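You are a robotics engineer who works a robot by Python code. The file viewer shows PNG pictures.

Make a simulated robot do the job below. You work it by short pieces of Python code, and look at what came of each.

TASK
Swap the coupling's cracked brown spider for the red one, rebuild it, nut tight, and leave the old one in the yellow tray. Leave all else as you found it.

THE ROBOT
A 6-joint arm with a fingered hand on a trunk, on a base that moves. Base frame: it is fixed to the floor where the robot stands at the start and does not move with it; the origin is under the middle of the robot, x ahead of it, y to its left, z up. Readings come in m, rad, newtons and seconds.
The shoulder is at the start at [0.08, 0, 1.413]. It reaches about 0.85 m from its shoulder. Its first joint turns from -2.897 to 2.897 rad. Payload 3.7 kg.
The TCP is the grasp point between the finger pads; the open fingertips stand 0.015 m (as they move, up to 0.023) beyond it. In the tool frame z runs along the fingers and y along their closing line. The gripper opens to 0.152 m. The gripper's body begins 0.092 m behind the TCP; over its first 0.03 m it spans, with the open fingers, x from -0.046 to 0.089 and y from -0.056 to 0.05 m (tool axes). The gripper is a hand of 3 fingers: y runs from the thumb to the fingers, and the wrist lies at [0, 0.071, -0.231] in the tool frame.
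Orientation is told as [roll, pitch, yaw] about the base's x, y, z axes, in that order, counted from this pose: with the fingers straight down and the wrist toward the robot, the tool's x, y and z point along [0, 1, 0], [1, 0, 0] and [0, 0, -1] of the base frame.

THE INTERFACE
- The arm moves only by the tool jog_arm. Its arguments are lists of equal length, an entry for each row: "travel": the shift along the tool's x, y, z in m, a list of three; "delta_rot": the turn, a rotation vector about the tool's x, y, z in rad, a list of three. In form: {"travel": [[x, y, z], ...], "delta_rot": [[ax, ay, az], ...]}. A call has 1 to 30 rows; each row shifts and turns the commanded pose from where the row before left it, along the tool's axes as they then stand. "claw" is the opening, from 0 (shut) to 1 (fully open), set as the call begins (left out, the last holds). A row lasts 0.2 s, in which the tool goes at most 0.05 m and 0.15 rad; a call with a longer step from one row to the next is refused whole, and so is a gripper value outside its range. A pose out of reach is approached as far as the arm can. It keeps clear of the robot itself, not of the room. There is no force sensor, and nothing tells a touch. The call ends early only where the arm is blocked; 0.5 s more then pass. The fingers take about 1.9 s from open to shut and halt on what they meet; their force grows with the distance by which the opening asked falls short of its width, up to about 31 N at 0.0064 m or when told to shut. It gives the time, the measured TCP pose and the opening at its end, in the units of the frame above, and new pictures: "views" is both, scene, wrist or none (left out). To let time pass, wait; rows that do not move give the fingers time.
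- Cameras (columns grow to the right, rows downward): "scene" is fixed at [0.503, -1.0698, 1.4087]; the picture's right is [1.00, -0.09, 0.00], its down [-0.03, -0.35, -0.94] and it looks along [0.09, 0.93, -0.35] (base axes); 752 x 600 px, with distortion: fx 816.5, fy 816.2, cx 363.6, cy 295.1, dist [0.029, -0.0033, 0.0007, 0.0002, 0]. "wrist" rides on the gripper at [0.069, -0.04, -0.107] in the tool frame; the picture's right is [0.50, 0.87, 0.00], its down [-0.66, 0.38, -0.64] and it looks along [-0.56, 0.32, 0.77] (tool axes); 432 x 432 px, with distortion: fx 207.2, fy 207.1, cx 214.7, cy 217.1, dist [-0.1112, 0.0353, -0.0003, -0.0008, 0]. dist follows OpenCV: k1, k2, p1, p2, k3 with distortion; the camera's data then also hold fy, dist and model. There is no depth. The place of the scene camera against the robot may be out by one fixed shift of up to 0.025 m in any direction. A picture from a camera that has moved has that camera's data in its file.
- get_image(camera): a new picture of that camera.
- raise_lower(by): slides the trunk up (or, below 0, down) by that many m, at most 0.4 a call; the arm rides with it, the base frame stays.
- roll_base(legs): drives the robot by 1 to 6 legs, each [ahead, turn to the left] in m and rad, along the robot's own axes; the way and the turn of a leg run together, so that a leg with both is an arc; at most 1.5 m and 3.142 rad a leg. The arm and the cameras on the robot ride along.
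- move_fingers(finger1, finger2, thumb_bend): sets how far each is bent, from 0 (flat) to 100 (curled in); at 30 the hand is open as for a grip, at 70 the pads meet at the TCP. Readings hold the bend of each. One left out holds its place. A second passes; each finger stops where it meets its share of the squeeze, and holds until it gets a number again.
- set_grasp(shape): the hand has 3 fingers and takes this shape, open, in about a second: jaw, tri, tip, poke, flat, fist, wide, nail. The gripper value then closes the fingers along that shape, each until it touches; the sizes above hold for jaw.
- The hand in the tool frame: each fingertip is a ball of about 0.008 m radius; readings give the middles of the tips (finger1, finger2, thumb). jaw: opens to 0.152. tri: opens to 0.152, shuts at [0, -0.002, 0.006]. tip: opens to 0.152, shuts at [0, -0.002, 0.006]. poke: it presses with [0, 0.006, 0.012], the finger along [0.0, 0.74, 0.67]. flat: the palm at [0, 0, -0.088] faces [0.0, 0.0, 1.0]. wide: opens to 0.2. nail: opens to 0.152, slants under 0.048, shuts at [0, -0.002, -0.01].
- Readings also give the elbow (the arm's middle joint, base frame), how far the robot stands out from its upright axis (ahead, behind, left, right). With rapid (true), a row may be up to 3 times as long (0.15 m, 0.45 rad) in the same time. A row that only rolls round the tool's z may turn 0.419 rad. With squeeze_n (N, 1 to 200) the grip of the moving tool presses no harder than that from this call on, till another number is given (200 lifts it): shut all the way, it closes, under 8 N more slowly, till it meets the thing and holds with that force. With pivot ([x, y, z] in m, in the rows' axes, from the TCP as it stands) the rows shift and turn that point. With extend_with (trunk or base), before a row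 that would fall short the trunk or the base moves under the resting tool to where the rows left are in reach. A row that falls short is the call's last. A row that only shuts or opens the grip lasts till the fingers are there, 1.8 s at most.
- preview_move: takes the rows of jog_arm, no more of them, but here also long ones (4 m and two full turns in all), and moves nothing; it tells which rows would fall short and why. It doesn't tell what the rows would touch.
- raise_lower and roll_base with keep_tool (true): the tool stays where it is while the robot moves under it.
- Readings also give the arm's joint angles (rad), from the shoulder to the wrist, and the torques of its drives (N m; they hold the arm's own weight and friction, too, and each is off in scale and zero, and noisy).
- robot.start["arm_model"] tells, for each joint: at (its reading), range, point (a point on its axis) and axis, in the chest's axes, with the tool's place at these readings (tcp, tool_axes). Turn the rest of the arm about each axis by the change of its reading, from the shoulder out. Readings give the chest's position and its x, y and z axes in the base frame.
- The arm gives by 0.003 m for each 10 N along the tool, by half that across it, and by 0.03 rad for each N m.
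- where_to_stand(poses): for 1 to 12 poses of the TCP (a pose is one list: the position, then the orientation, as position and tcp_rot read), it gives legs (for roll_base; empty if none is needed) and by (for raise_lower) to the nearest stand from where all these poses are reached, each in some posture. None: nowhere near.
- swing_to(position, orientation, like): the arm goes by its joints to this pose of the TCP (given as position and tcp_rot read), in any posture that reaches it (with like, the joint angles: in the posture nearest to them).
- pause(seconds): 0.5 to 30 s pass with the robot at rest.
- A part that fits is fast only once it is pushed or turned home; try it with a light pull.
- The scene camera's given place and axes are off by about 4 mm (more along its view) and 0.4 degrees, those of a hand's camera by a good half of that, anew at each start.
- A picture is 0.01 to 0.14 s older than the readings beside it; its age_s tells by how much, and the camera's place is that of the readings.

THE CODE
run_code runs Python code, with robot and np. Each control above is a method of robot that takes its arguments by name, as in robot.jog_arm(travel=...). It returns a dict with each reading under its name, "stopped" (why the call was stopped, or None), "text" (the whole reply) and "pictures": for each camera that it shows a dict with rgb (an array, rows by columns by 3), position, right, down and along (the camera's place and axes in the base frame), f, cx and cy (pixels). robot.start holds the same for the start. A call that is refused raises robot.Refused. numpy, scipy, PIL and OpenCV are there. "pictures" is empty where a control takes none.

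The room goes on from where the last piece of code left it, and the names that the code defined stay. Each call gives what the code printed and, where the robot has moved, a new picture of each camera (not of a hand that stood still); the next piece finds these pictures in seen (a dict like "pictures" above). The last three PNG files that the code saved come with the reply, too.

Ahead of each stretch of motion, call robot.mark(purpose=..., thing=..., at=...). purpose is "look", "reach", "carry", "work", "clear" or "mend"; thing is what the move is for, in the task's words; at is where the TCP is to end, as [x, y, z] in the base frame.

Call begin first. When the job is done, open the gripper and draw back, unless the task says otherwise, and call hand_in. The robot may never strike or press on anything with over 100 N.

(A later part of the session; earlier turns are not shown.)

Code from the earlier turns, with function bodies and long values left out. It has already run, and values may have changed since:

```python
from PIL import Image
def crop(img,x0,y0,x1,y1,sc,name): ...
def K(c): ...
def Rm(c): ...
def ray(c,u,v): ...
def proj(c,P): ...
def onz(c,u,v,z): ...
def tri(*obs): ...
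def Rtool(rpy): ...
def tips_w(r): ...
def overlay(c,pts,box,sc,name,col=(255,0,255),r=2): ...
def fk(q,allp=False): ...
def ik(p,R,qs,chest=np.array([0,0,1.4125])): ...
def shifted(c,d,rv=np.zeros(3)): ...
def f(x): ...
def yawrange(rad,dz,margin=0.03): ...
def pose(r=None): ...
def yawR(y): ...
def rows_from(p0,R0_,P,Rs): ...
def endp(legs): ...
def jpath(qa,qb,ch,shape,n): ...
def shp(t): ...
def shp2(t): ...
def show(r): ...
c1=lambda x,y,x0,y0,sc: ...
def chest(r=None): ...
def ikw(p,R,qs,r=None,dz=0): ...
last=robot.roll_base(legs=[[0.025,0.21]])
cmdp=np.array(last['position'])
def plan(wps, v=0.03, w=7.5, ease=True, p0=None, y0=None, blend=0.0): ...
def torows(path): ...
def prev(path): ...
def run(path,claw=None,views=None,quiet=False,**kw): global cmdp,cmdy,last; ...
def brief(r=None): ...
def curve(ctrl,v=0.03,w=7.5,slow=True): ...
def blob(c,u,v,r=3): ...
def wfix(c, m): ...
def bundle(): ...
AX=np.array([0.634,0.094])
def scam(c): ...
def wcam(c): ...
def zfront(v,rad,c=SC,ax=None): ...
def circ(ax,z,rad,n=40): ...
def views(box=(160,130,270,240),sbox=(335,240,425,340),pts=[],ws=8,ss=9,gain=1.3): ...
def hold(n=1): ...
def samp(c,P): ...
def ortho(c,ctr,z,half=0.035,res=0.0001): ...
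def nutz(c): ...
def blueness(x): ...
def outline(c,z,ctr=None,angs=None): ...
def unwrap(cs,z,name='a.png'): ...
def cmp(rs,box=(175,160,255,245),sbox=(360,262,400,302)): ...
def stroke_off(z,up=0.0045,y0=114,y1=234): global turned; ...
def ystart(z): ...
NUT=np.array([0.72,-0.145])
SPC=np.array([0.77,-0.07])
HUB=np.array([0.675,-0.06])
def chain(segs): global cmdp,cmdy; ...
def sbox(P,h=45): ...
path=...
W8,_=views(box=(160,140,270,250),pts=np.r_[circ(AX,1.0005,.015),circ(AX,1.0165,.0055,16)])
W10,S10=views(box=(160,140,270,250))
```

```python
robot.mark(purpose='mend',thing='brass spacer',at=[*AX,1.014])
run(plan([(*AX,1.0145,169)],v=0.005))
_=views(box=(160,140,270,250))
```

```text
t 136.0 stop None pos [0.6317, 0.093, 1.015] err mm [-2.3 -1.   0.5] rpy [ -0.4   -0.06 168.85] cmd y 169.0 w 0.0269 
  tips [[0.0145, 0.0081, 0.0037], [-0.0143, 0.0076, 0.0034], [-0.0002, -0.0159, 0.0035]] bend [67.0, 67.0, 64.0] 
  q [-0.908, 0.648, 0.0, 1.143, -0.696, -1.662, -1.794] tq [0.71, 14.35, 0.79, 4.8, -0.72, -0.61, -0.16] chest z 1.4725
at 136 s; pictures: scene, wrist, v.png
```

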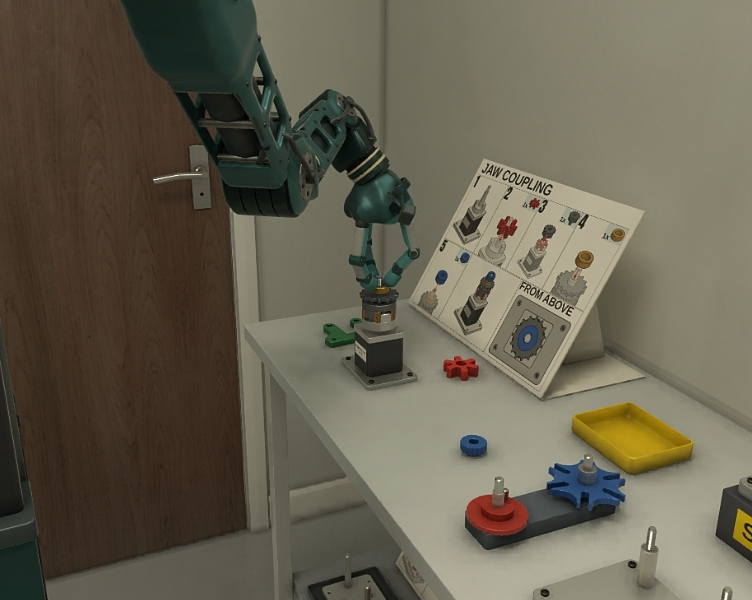

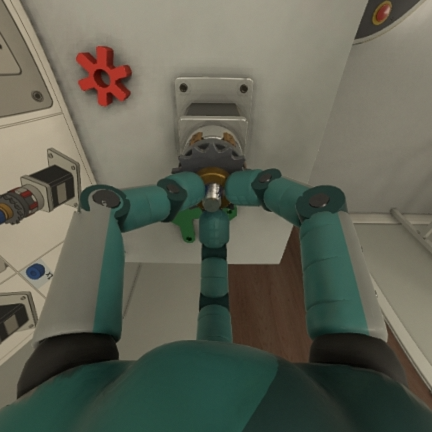

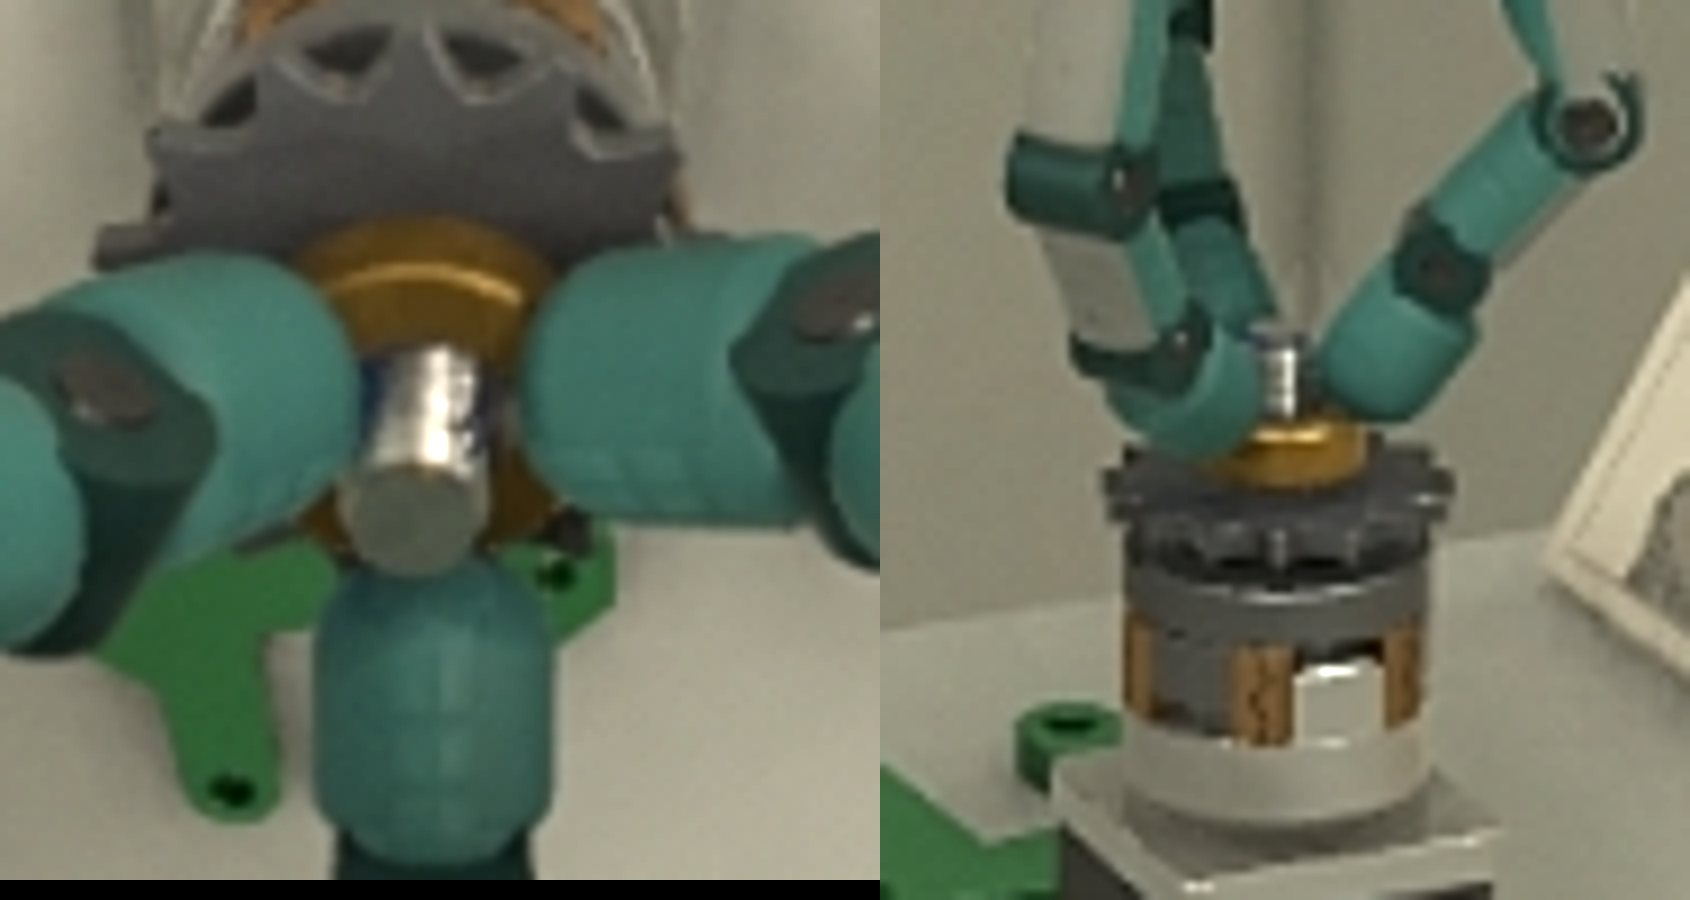

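```python
run(plan([(*AX,1.012,169)],v=0.005),quiet=True)
robot.mark(purpose='reach',thing='upper hub with sprocket',at=[*AX,0.9915])
run(np.r_[hold(1),plan([(*AX,1.009,169)],v=0.002),plan([(*AX,0.9915,168)],v=0.006,p0=[*AX,1.009])],claw=0.48,squeeze_n=200)
W11,_=views(box=(140,120,290,270),ws=6)
```

```text
t 138.7 stop None pos [0.6326, 0.0925, 0.991] err mm [-1.4 -1.5 -0.5] rpy [  0.06   0.06 167.93] cmd y 168.0 w 0.0722 
  tips [[0.038, 0.0221, 0.0061], [-0.038, 0.0222, 0.0056], [0.0003, -0.0449, 0.0063]] bend [51.0, 51.0, 51.0] 
  q [-0.908, 0.653, 0.0, 1.045, -0.695, -1.604, -1.726] tq [-0.09, 15.49, 0.8, 5.29, -0.63, 0.08, 0.09] chest z 1.4725
at 139 s; pictures: scene, wrist, v.png
```

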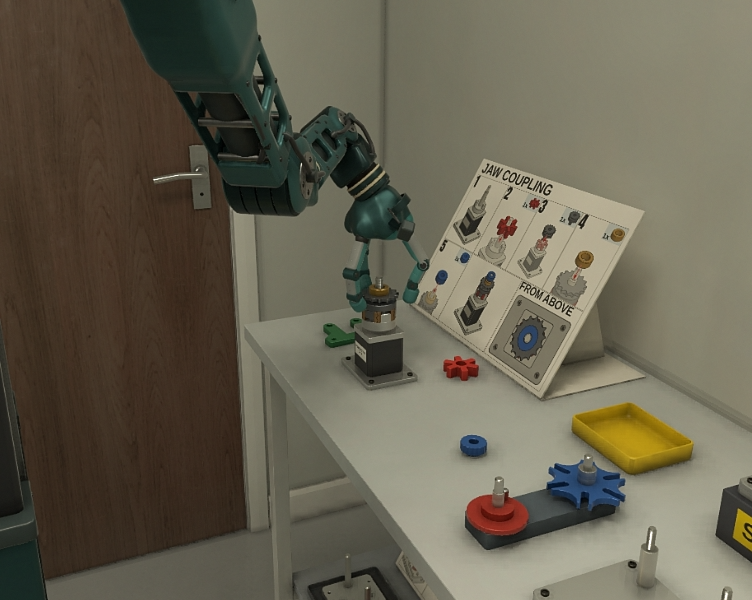

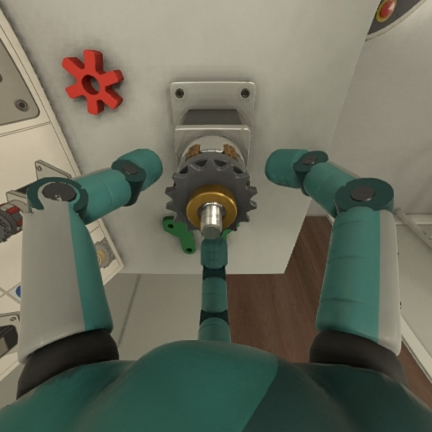

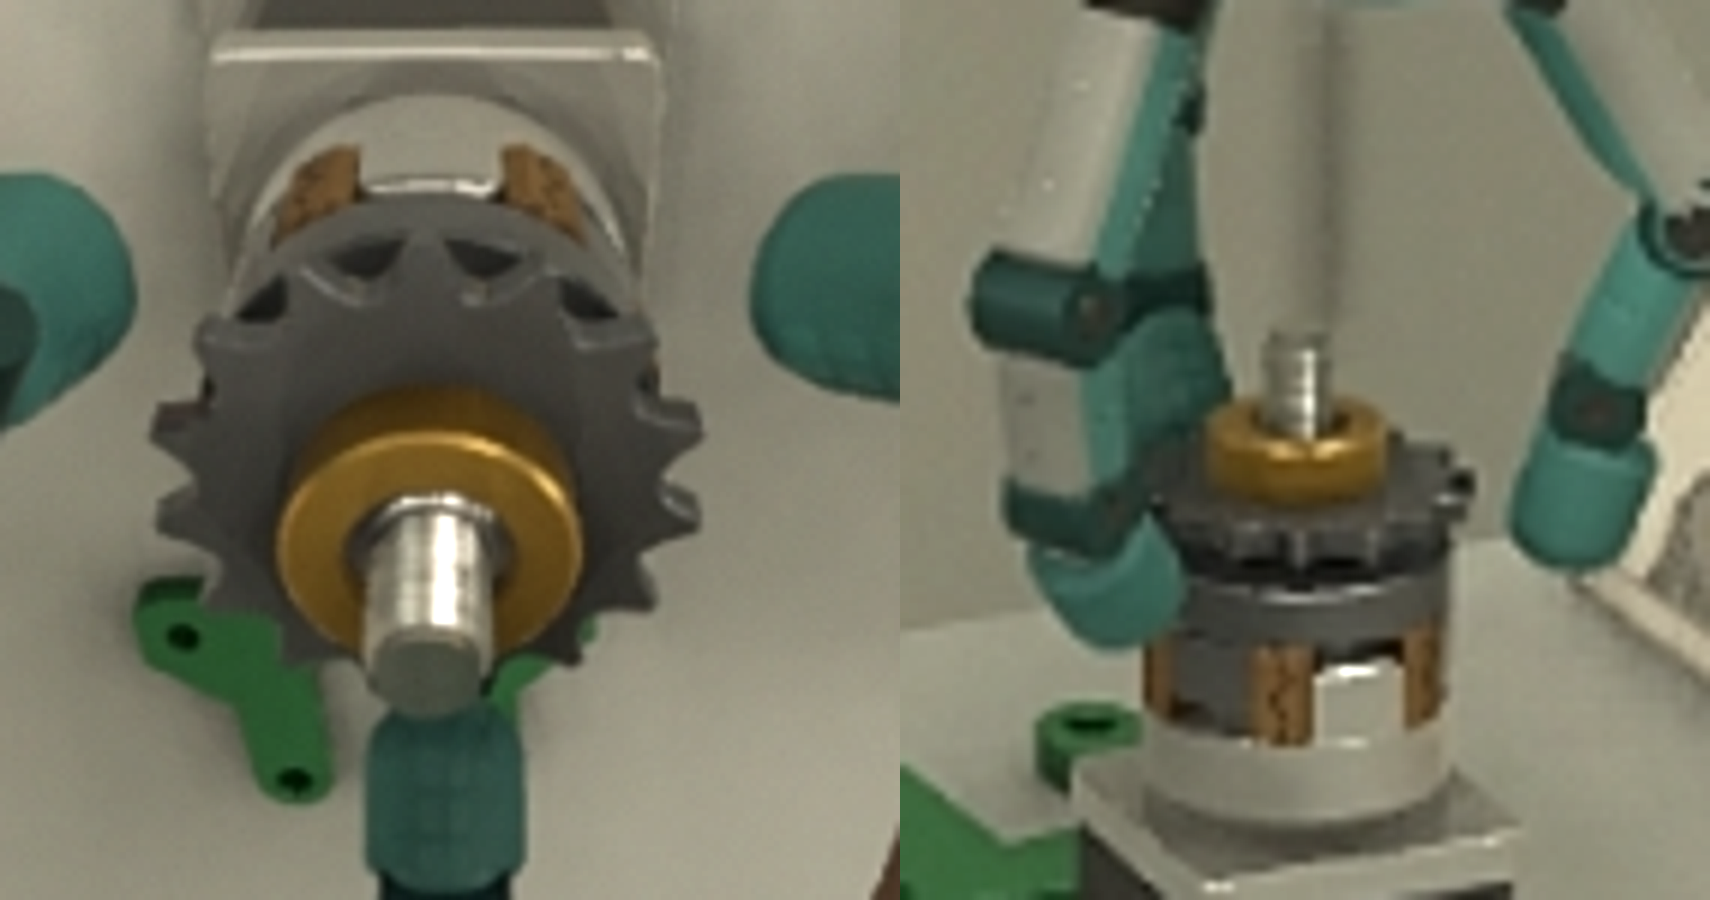

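```python
cmdp=cmdp+np.array([-0.0014,-0.0011,0]);AX=np.array([0.634,0.0936])
run(plan([(*AX,0.9915,168)]),claw=0.43,quiet=True)
run(hold(),claw=0)
W12,S12=views(box=(140,120,290,270),ws=6);REFh0=(W12,S12,last)
```

```text
t 140.5 stop None pos [0.6319, 0.0931, 0.9891] err mm [-2.1 -0.5 -2.4] rpy [ -0.17  -0.11 168.11] cmd y 168.0 w 0.0517 
  tips [[0.0256, 0.0151, 0.0043], [-0.024, 0.0139, 0.0036], [0.0001, -0.0317, 0.0053]] bend [59.0, 61.0, 56.0] 
  q [-0.906, 0.656, 0.0, 1.033, -0.691, -1.595, -1.726] tq [1.59, 18.41, 0.86, 5.79, -1.55, 0.08, 0.1] chest z 1.4729
at 140 s; pictures: scene, wrist, v.png
```

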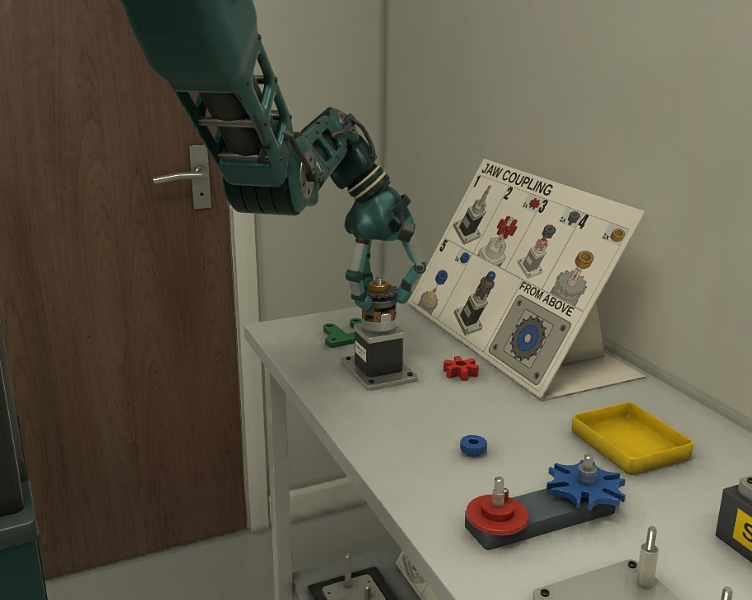

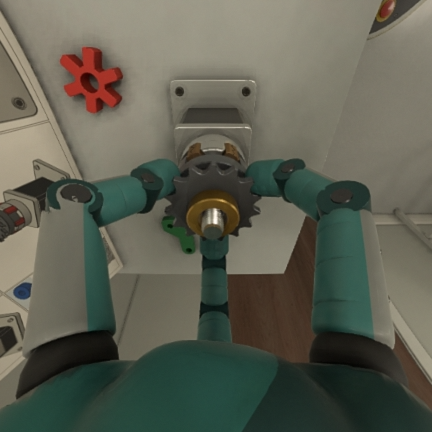

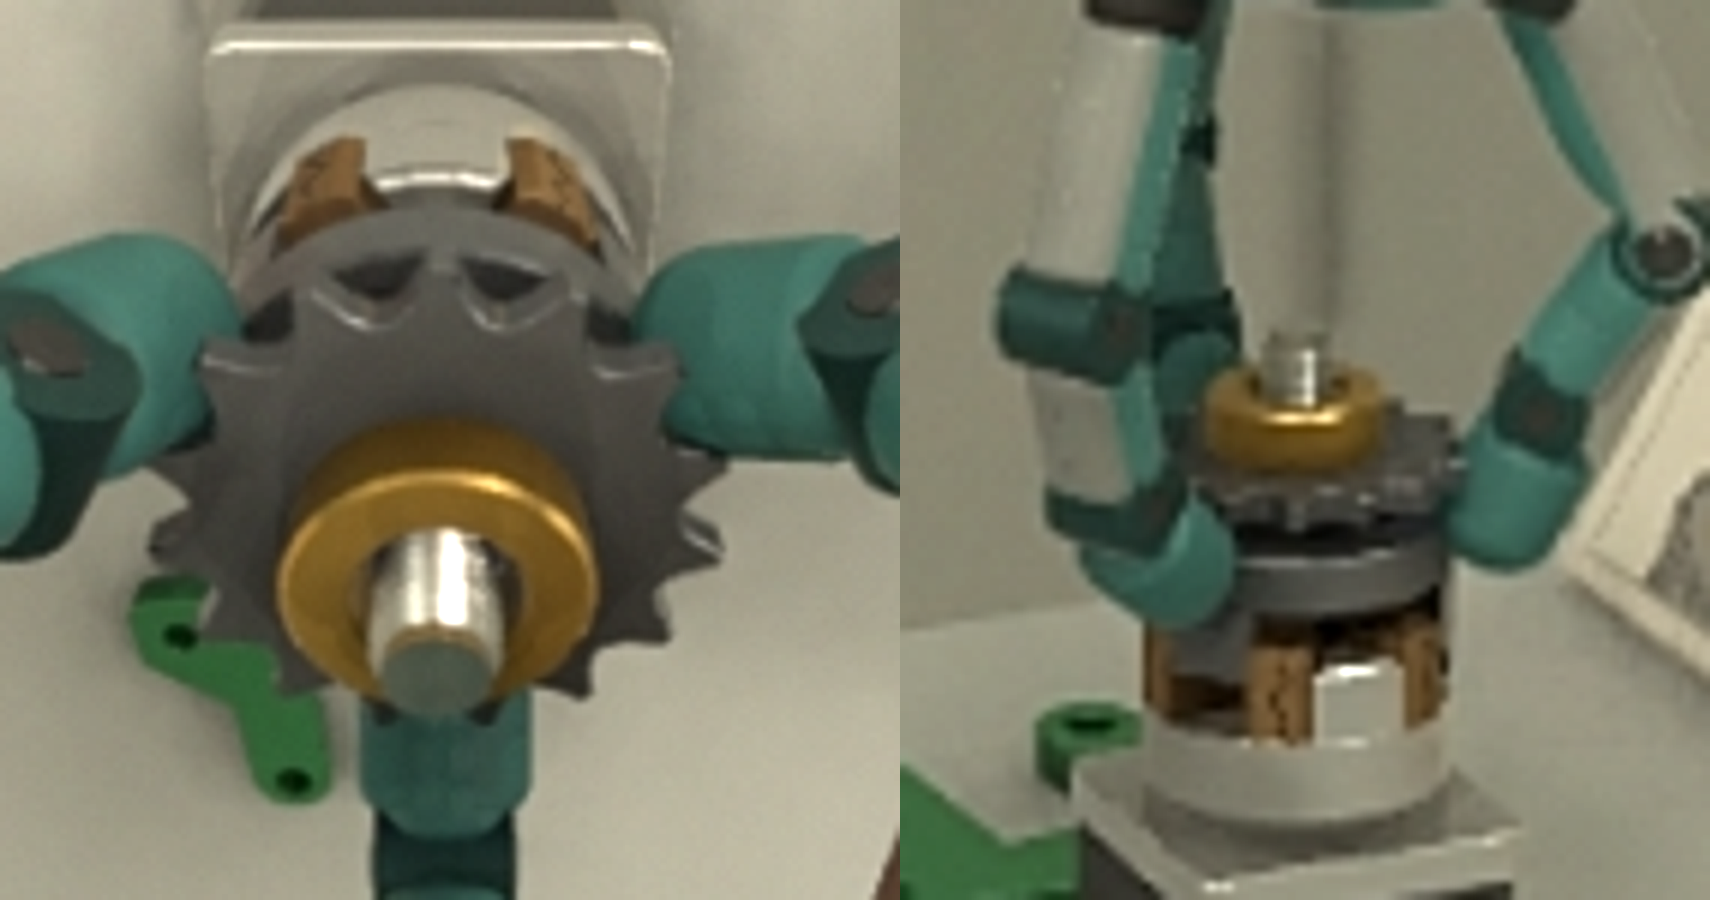

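```python
robot.mark(purpose='carry',thing='upper hub with the spacer on it',at=[*HUB,0.90])
HX=AX+[-0.002,-0.0003]
run(plan([(*HX,0.9935,168,0.003),(*HX,1.008,168,0.005)]))
W13,S13=views(box=(140,120,290,270),ws=6)
```

```text
t 141.8 stop None pos [0.6306, 0.0946, 1.0061] err mm [-1.4  1.3 -1.9] rpy [ -0.17   0.06 167.88] cmd y 168.0 w 0.0516 
  tips [[0.0256, 0.0151, 0.0043], [-0.024, 0.0139, 0.0036], [0.0001, -0.0317, 0.0053]] bend [59.0, 61.0, 56.0] 
  q [-0.908, 0.654, 0.0, 1.1, -0.696, -1.646, -1.761] tq [0.48, 17.56, 0.82, 5.4, -1.05, -0.35, -0.06] chest z 1.4734
at 142 s; pictures: scene, wrist, v.png
```

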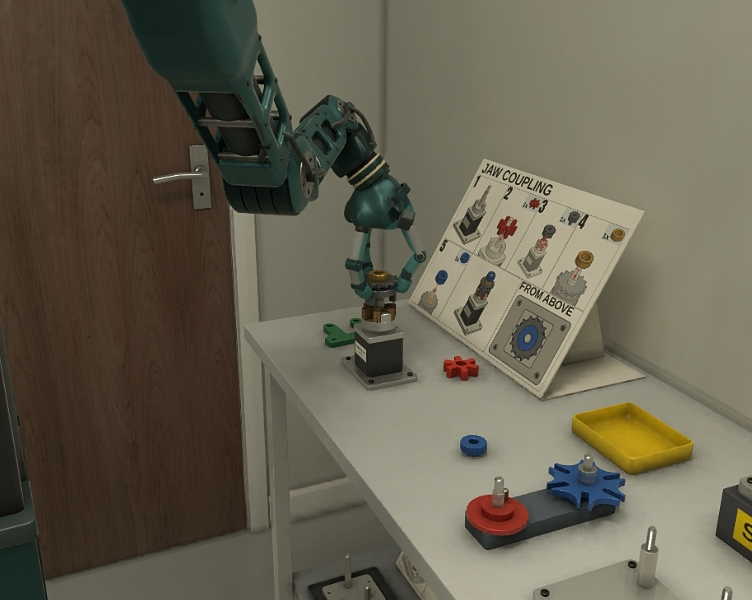

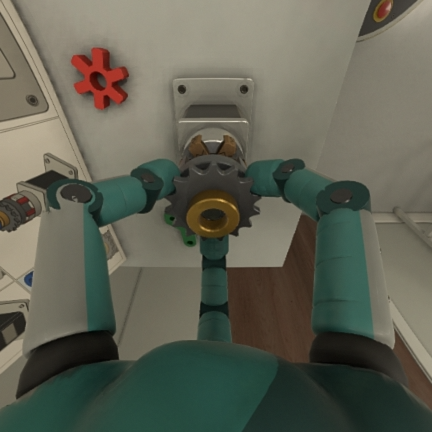

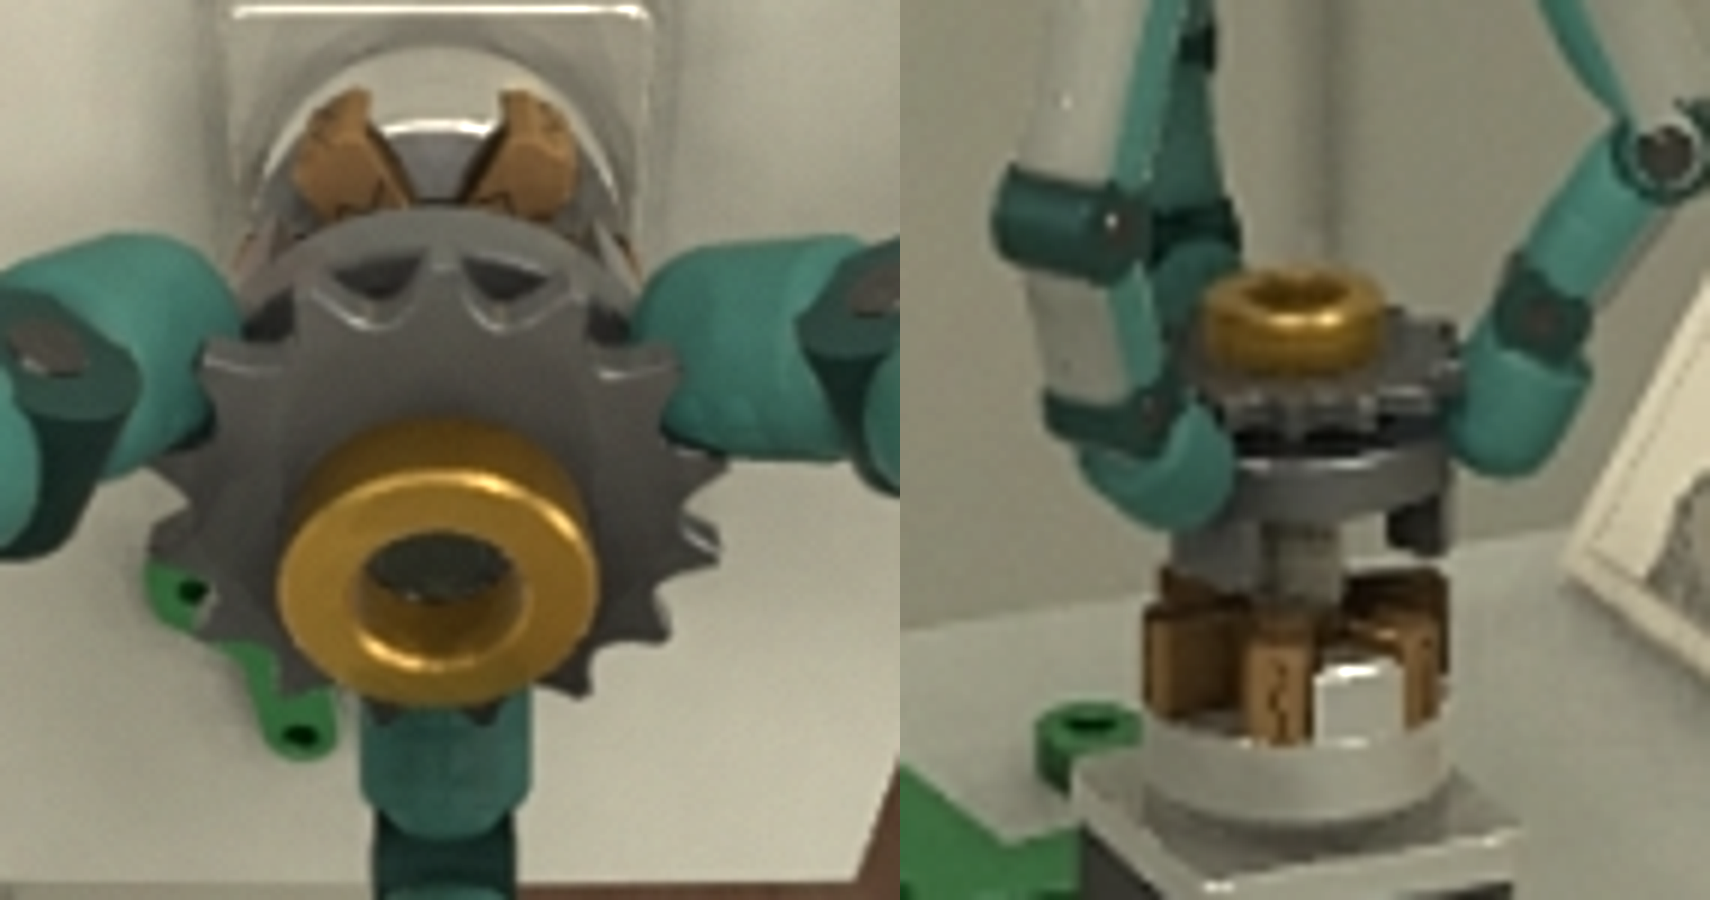

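```python
HUB=np.array([0.69,-0.05])
path=chain([([(*HX,1.058,168)],0.008),([(*HX,1.078,168),(0.66,0.02,1.075,168),(*HUB,1.04,168),(*HUB,0.915,168)],0.02),([(*HUB,0.896,168)],0.007)])
print(len(path),prev(path))
run(path)
W14,S14=views(box=(140,120,290,270),ws=6,sbox=sbox([*HUB,0.89]))
```

```text
23 every row is in reach
t 146.9 stop None pos [0.6893, -0.05, 0.8947] err mm [-0.7  0.  -1.3] rpy [ -0.06   0.06 167.88] cmd y 168.0 w 0.0516 
  tips [[0.0256, 0.0151, 0.0043], [-0.024, 0.0139, 0.0036], [0.0001, -0.0317, 0.0053]] bend [59.0, 61.0, 56.0] 
  q [-0.653, 0.288, 0.0, 1.3, -0.663, -1.358, -1.854] tq [-0.25, 13.59, 0.76, 5.98, -0.87, 0.23, 0.15] chest z 1.4721
at 147 s; pictures: scene, wrist, v.png
```

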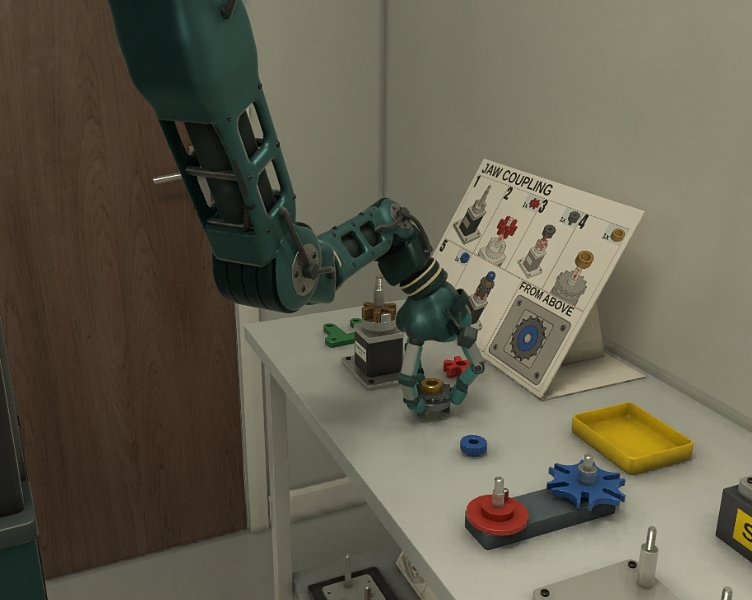

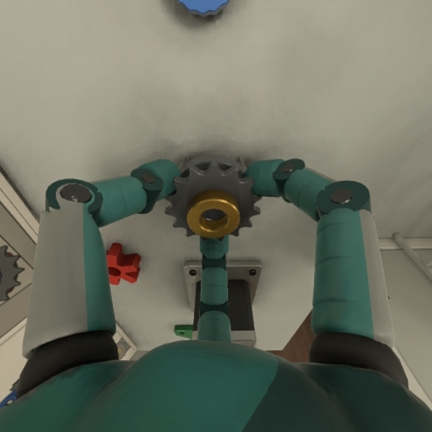

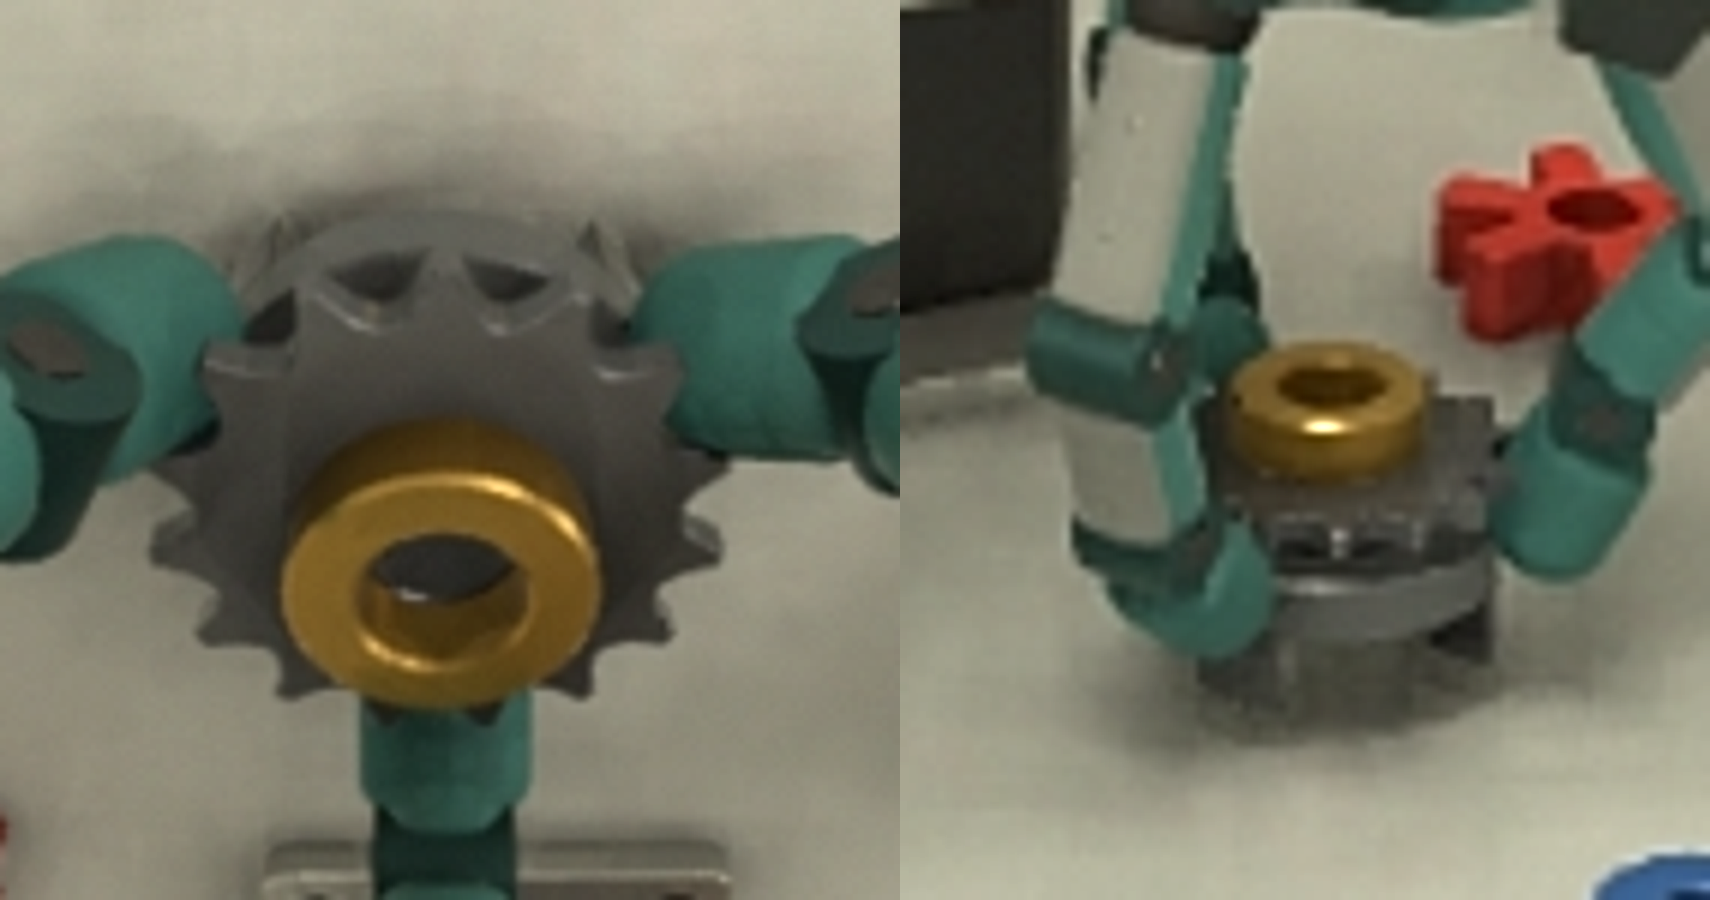

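```python
run(plan([(*HUB,0.8875,168)],v=0.003))
W15,S15=views(box=(140,120,290,270),ws=6,sbox=sbox([*HUB,0.89]))
```

```text
t 148.0 stop None pos [0.6893, -0.0502, 0.8875] err mm [-0.7 -0.2  0. ] rpy [ -0.29   0.   167.99] cmd y 168.0 w 0.0516 
  tips [[0.0256, 0.0151, 0.0043], [-0.024, 0.0139, 0.0036], [0.0001, -0.0317, 0.0053]] bend [59.0, 61.0, 56.0] 
  q [-0.654, 0.29, 0.0, 1.272, -0.667, -1.337, -1.836] tq [0.04, 10.87, 0.72, 5.19, -0.43, 0.05, 0.09] chest z 1.4731
at 148 s; pictures: scene, wrist, v.png
```

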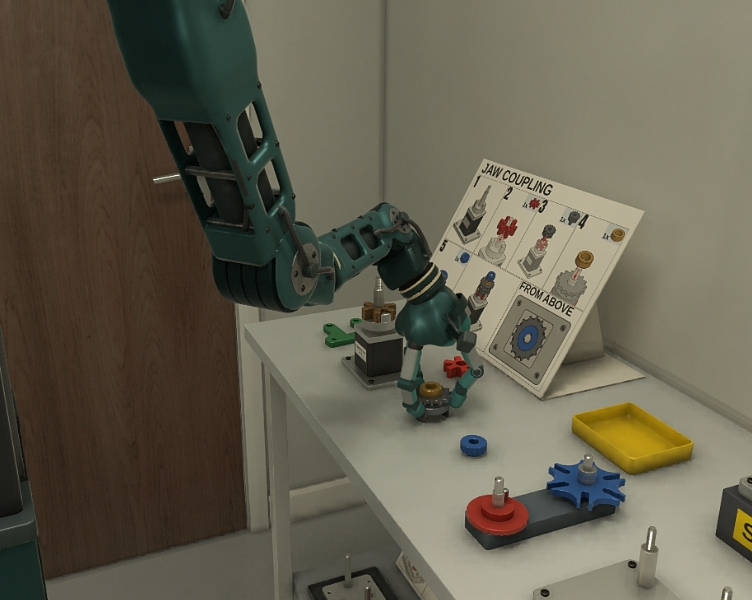

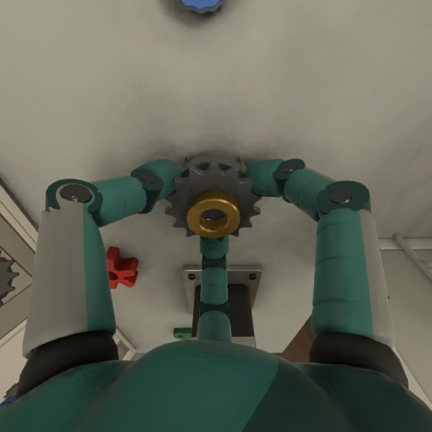

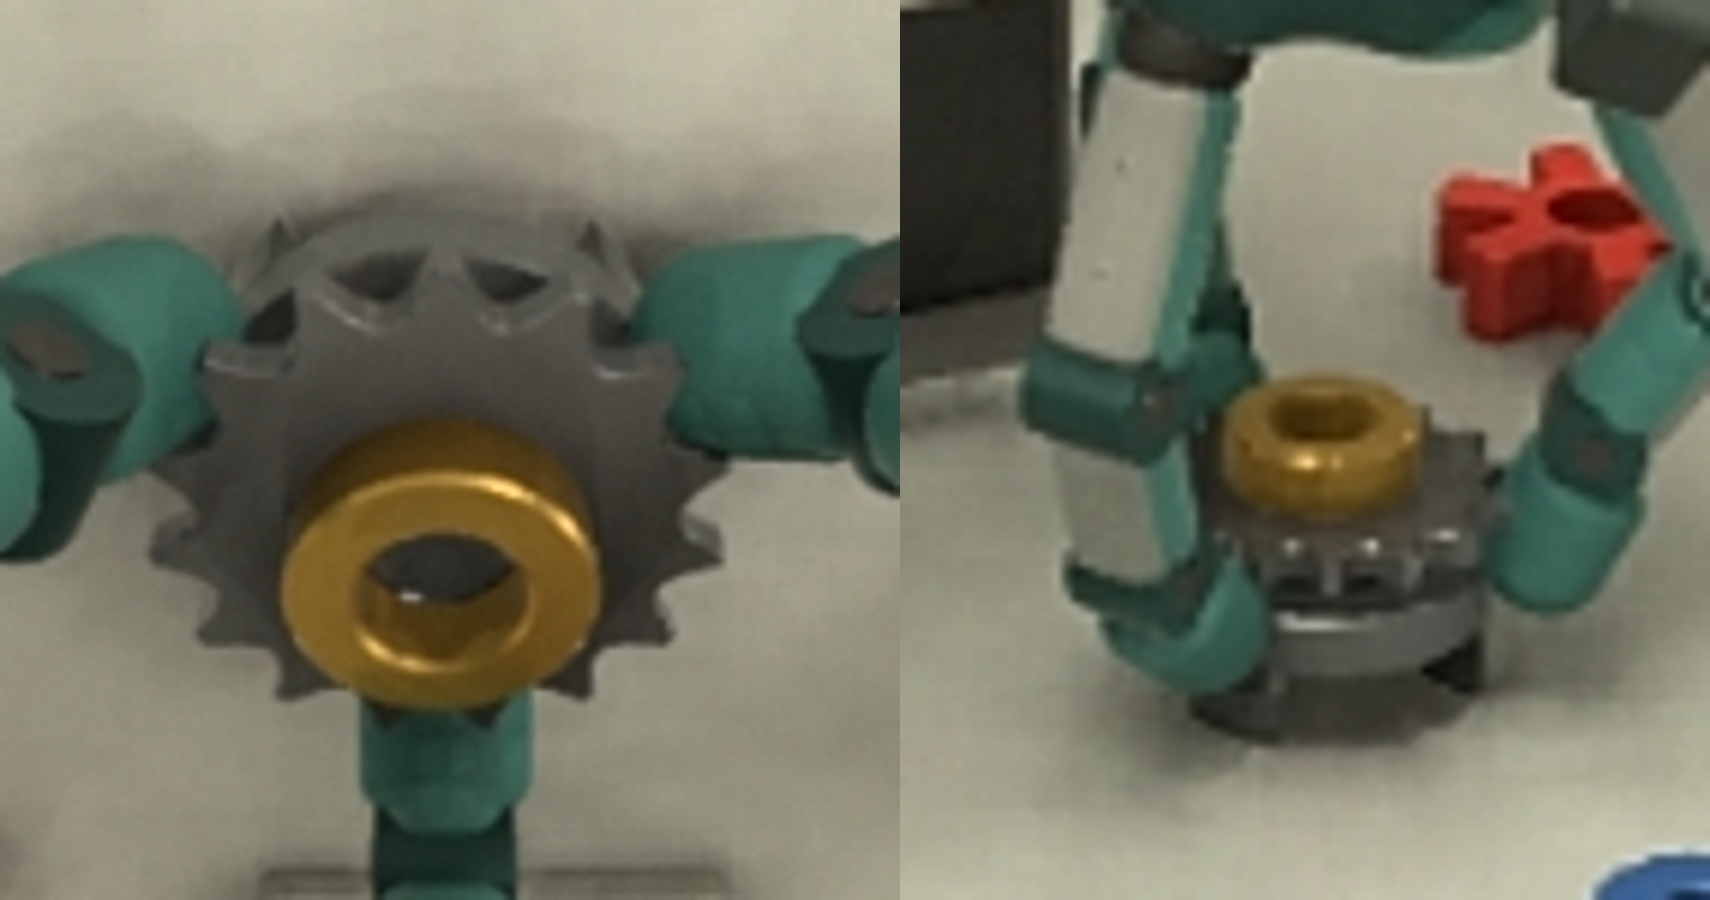

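```python
robot.mark(purpose='clear',thing='upper hub',at=[*HUB,0.93])
run(np.r_[plan([(*HUB,0.887,168)]),plan([(*HUB,0.887,168)]),plan([(*HUB,0.887,168)])],claw=0.47)
W16,S16=views(box=(140,120,290,270),ws=6,sbox=sbox([*HUB,0.89]));REFh=(W16,S16,last)
crop(S16['rgb'],350,270,410,345,14,'a.png')
Image.fromarray(np.hstack([ortho(W13,AX,0.970,0.035,0.0001),ortho(wcam(W8) if False else W8,[0.76,0.0765],0.877,0.035,0.0001)])).save('b.png')
```

```text
t 149.5 stop None pos [0.689, -0.0498, 0.8867] err mm [-1.   0.2 -0.3] rpy [ -0.06   0.06 167.88] cmd y 168.0 w 0.0714 
  tips [[0.0372, 0.022, 0.006], [-0.0383, 0.0227, 0.0063], [0.0003, -0.0437, 0.0053]] bend [51.0, 52.0, 51.0] 
  q [-0.656, 0.291, 0.0, 1.262, -0.668, -1.333, -1.831] tq [0.08, 11.86, 0.96, 5.14, -0.62, 0.04, 0.08] chest z 1.473
at 150 s; pictures: scene, wrist, v.png, a.png, b.png
```

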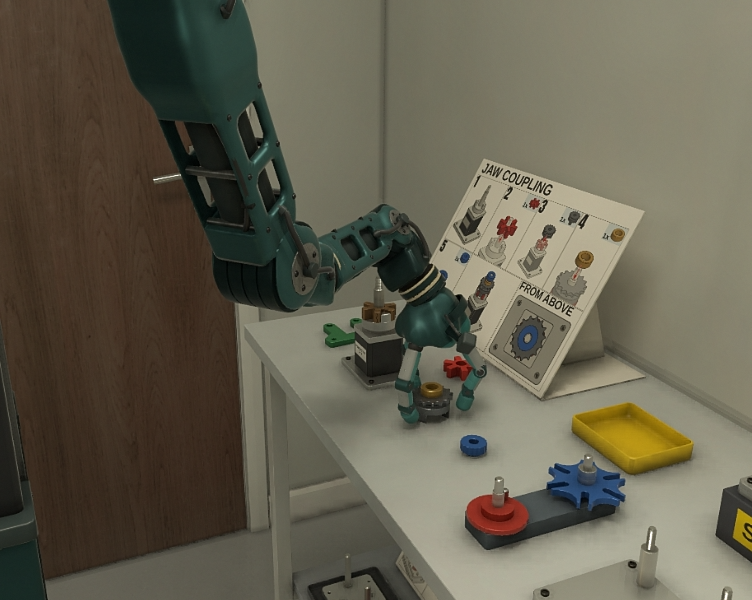

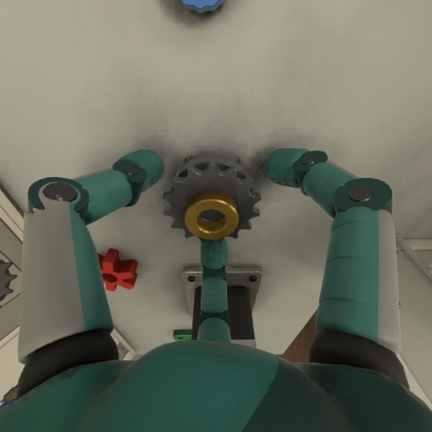

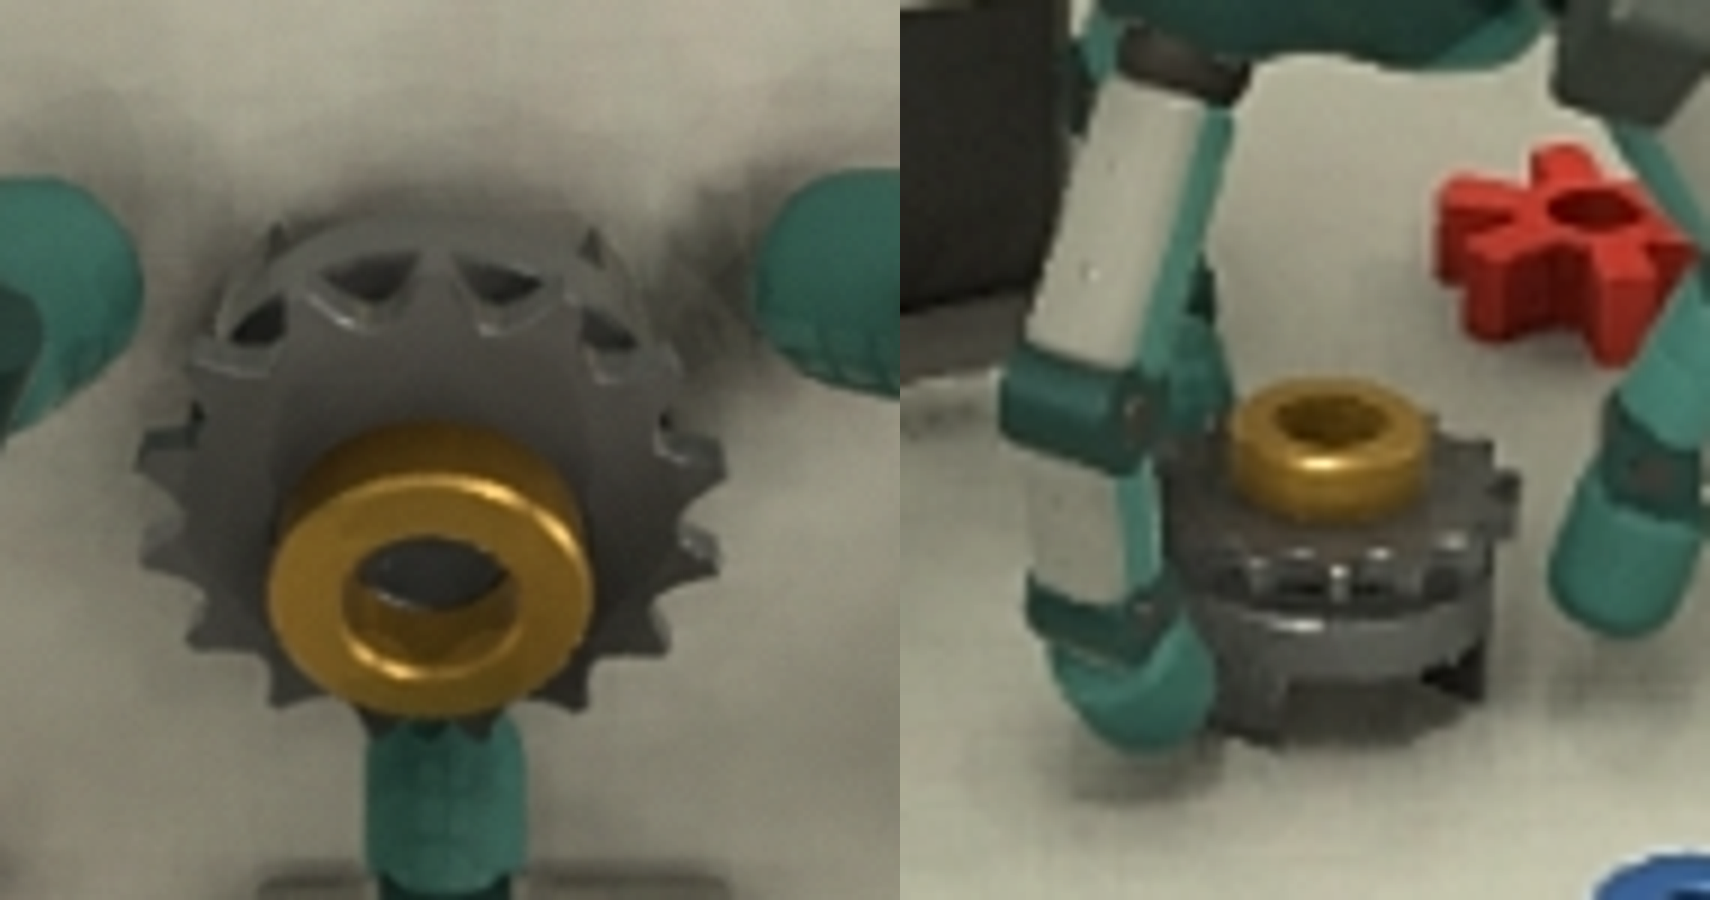

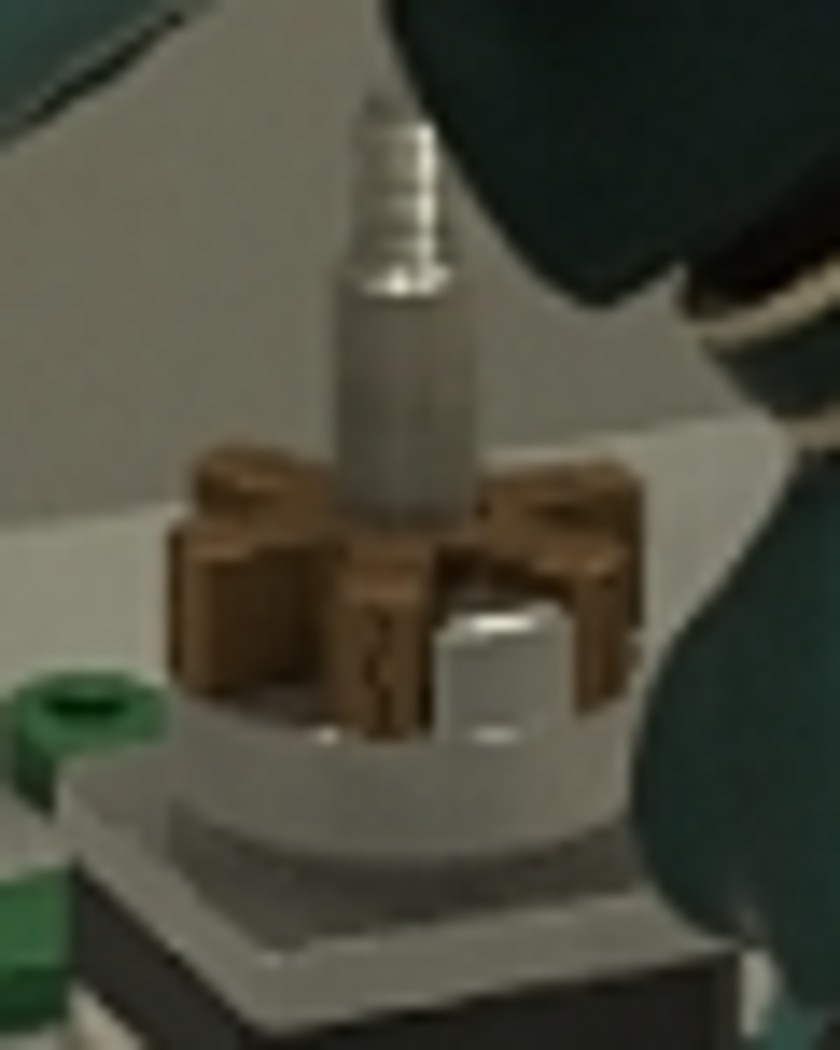

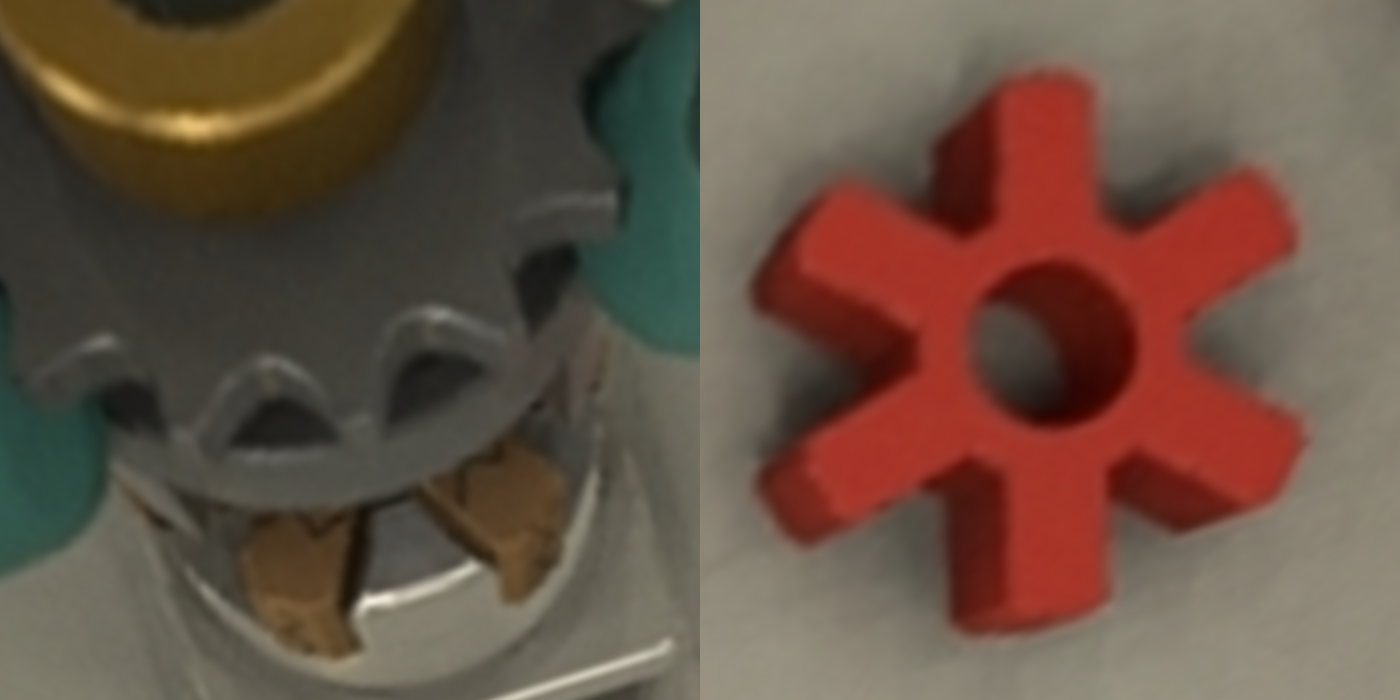

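```python
robot.mark(purpose='reach',thing='cracked brown spider',at=[*AX,0.967])
path=chain([([(*HUB,0.925,168)],0.015),([(*HUB,1.06,168),(0.64,0.07,1.085,169),(*AX,1.06,169),(*AX,1.02,169)],0.033),([(*AX,0.995,169)],0.012)])
print(prev(path))
run(path)
W17,S17=views(box=(140,100,290,250),ws=6)
Image.fromarray(np.clip(ortho(W17,AX,0.970,0.04,0.0001)*1.3,0,255).astype(np.uint8)).save('b.png')
```

```text
every row is in reach
t 152.7 stop None pos [0.6349, 0.0934, 0.9956] err mm [ 0.9 -0.2  0.6] rpy [ -0.06   0.06 168.97] cmd y 169.0 w 0.0713 
  tips [[0.0372, 0.022, 0.006], [-0.0383, 0.0227, 0.0063], [0.0003, -0.0437, 0.0053]] bend [51.0, 52.0, 51.0] 
  q [-0.904, 0.654, 0.0, 1.058, -0.695, -1.602, -1.751] tq [0.29, 15.61, 0.7, 4.99, -0.64, 0.06, 0.13] chest z 1.4729
at 153 s; pictures: scene, wrist, v.png, b.png
```

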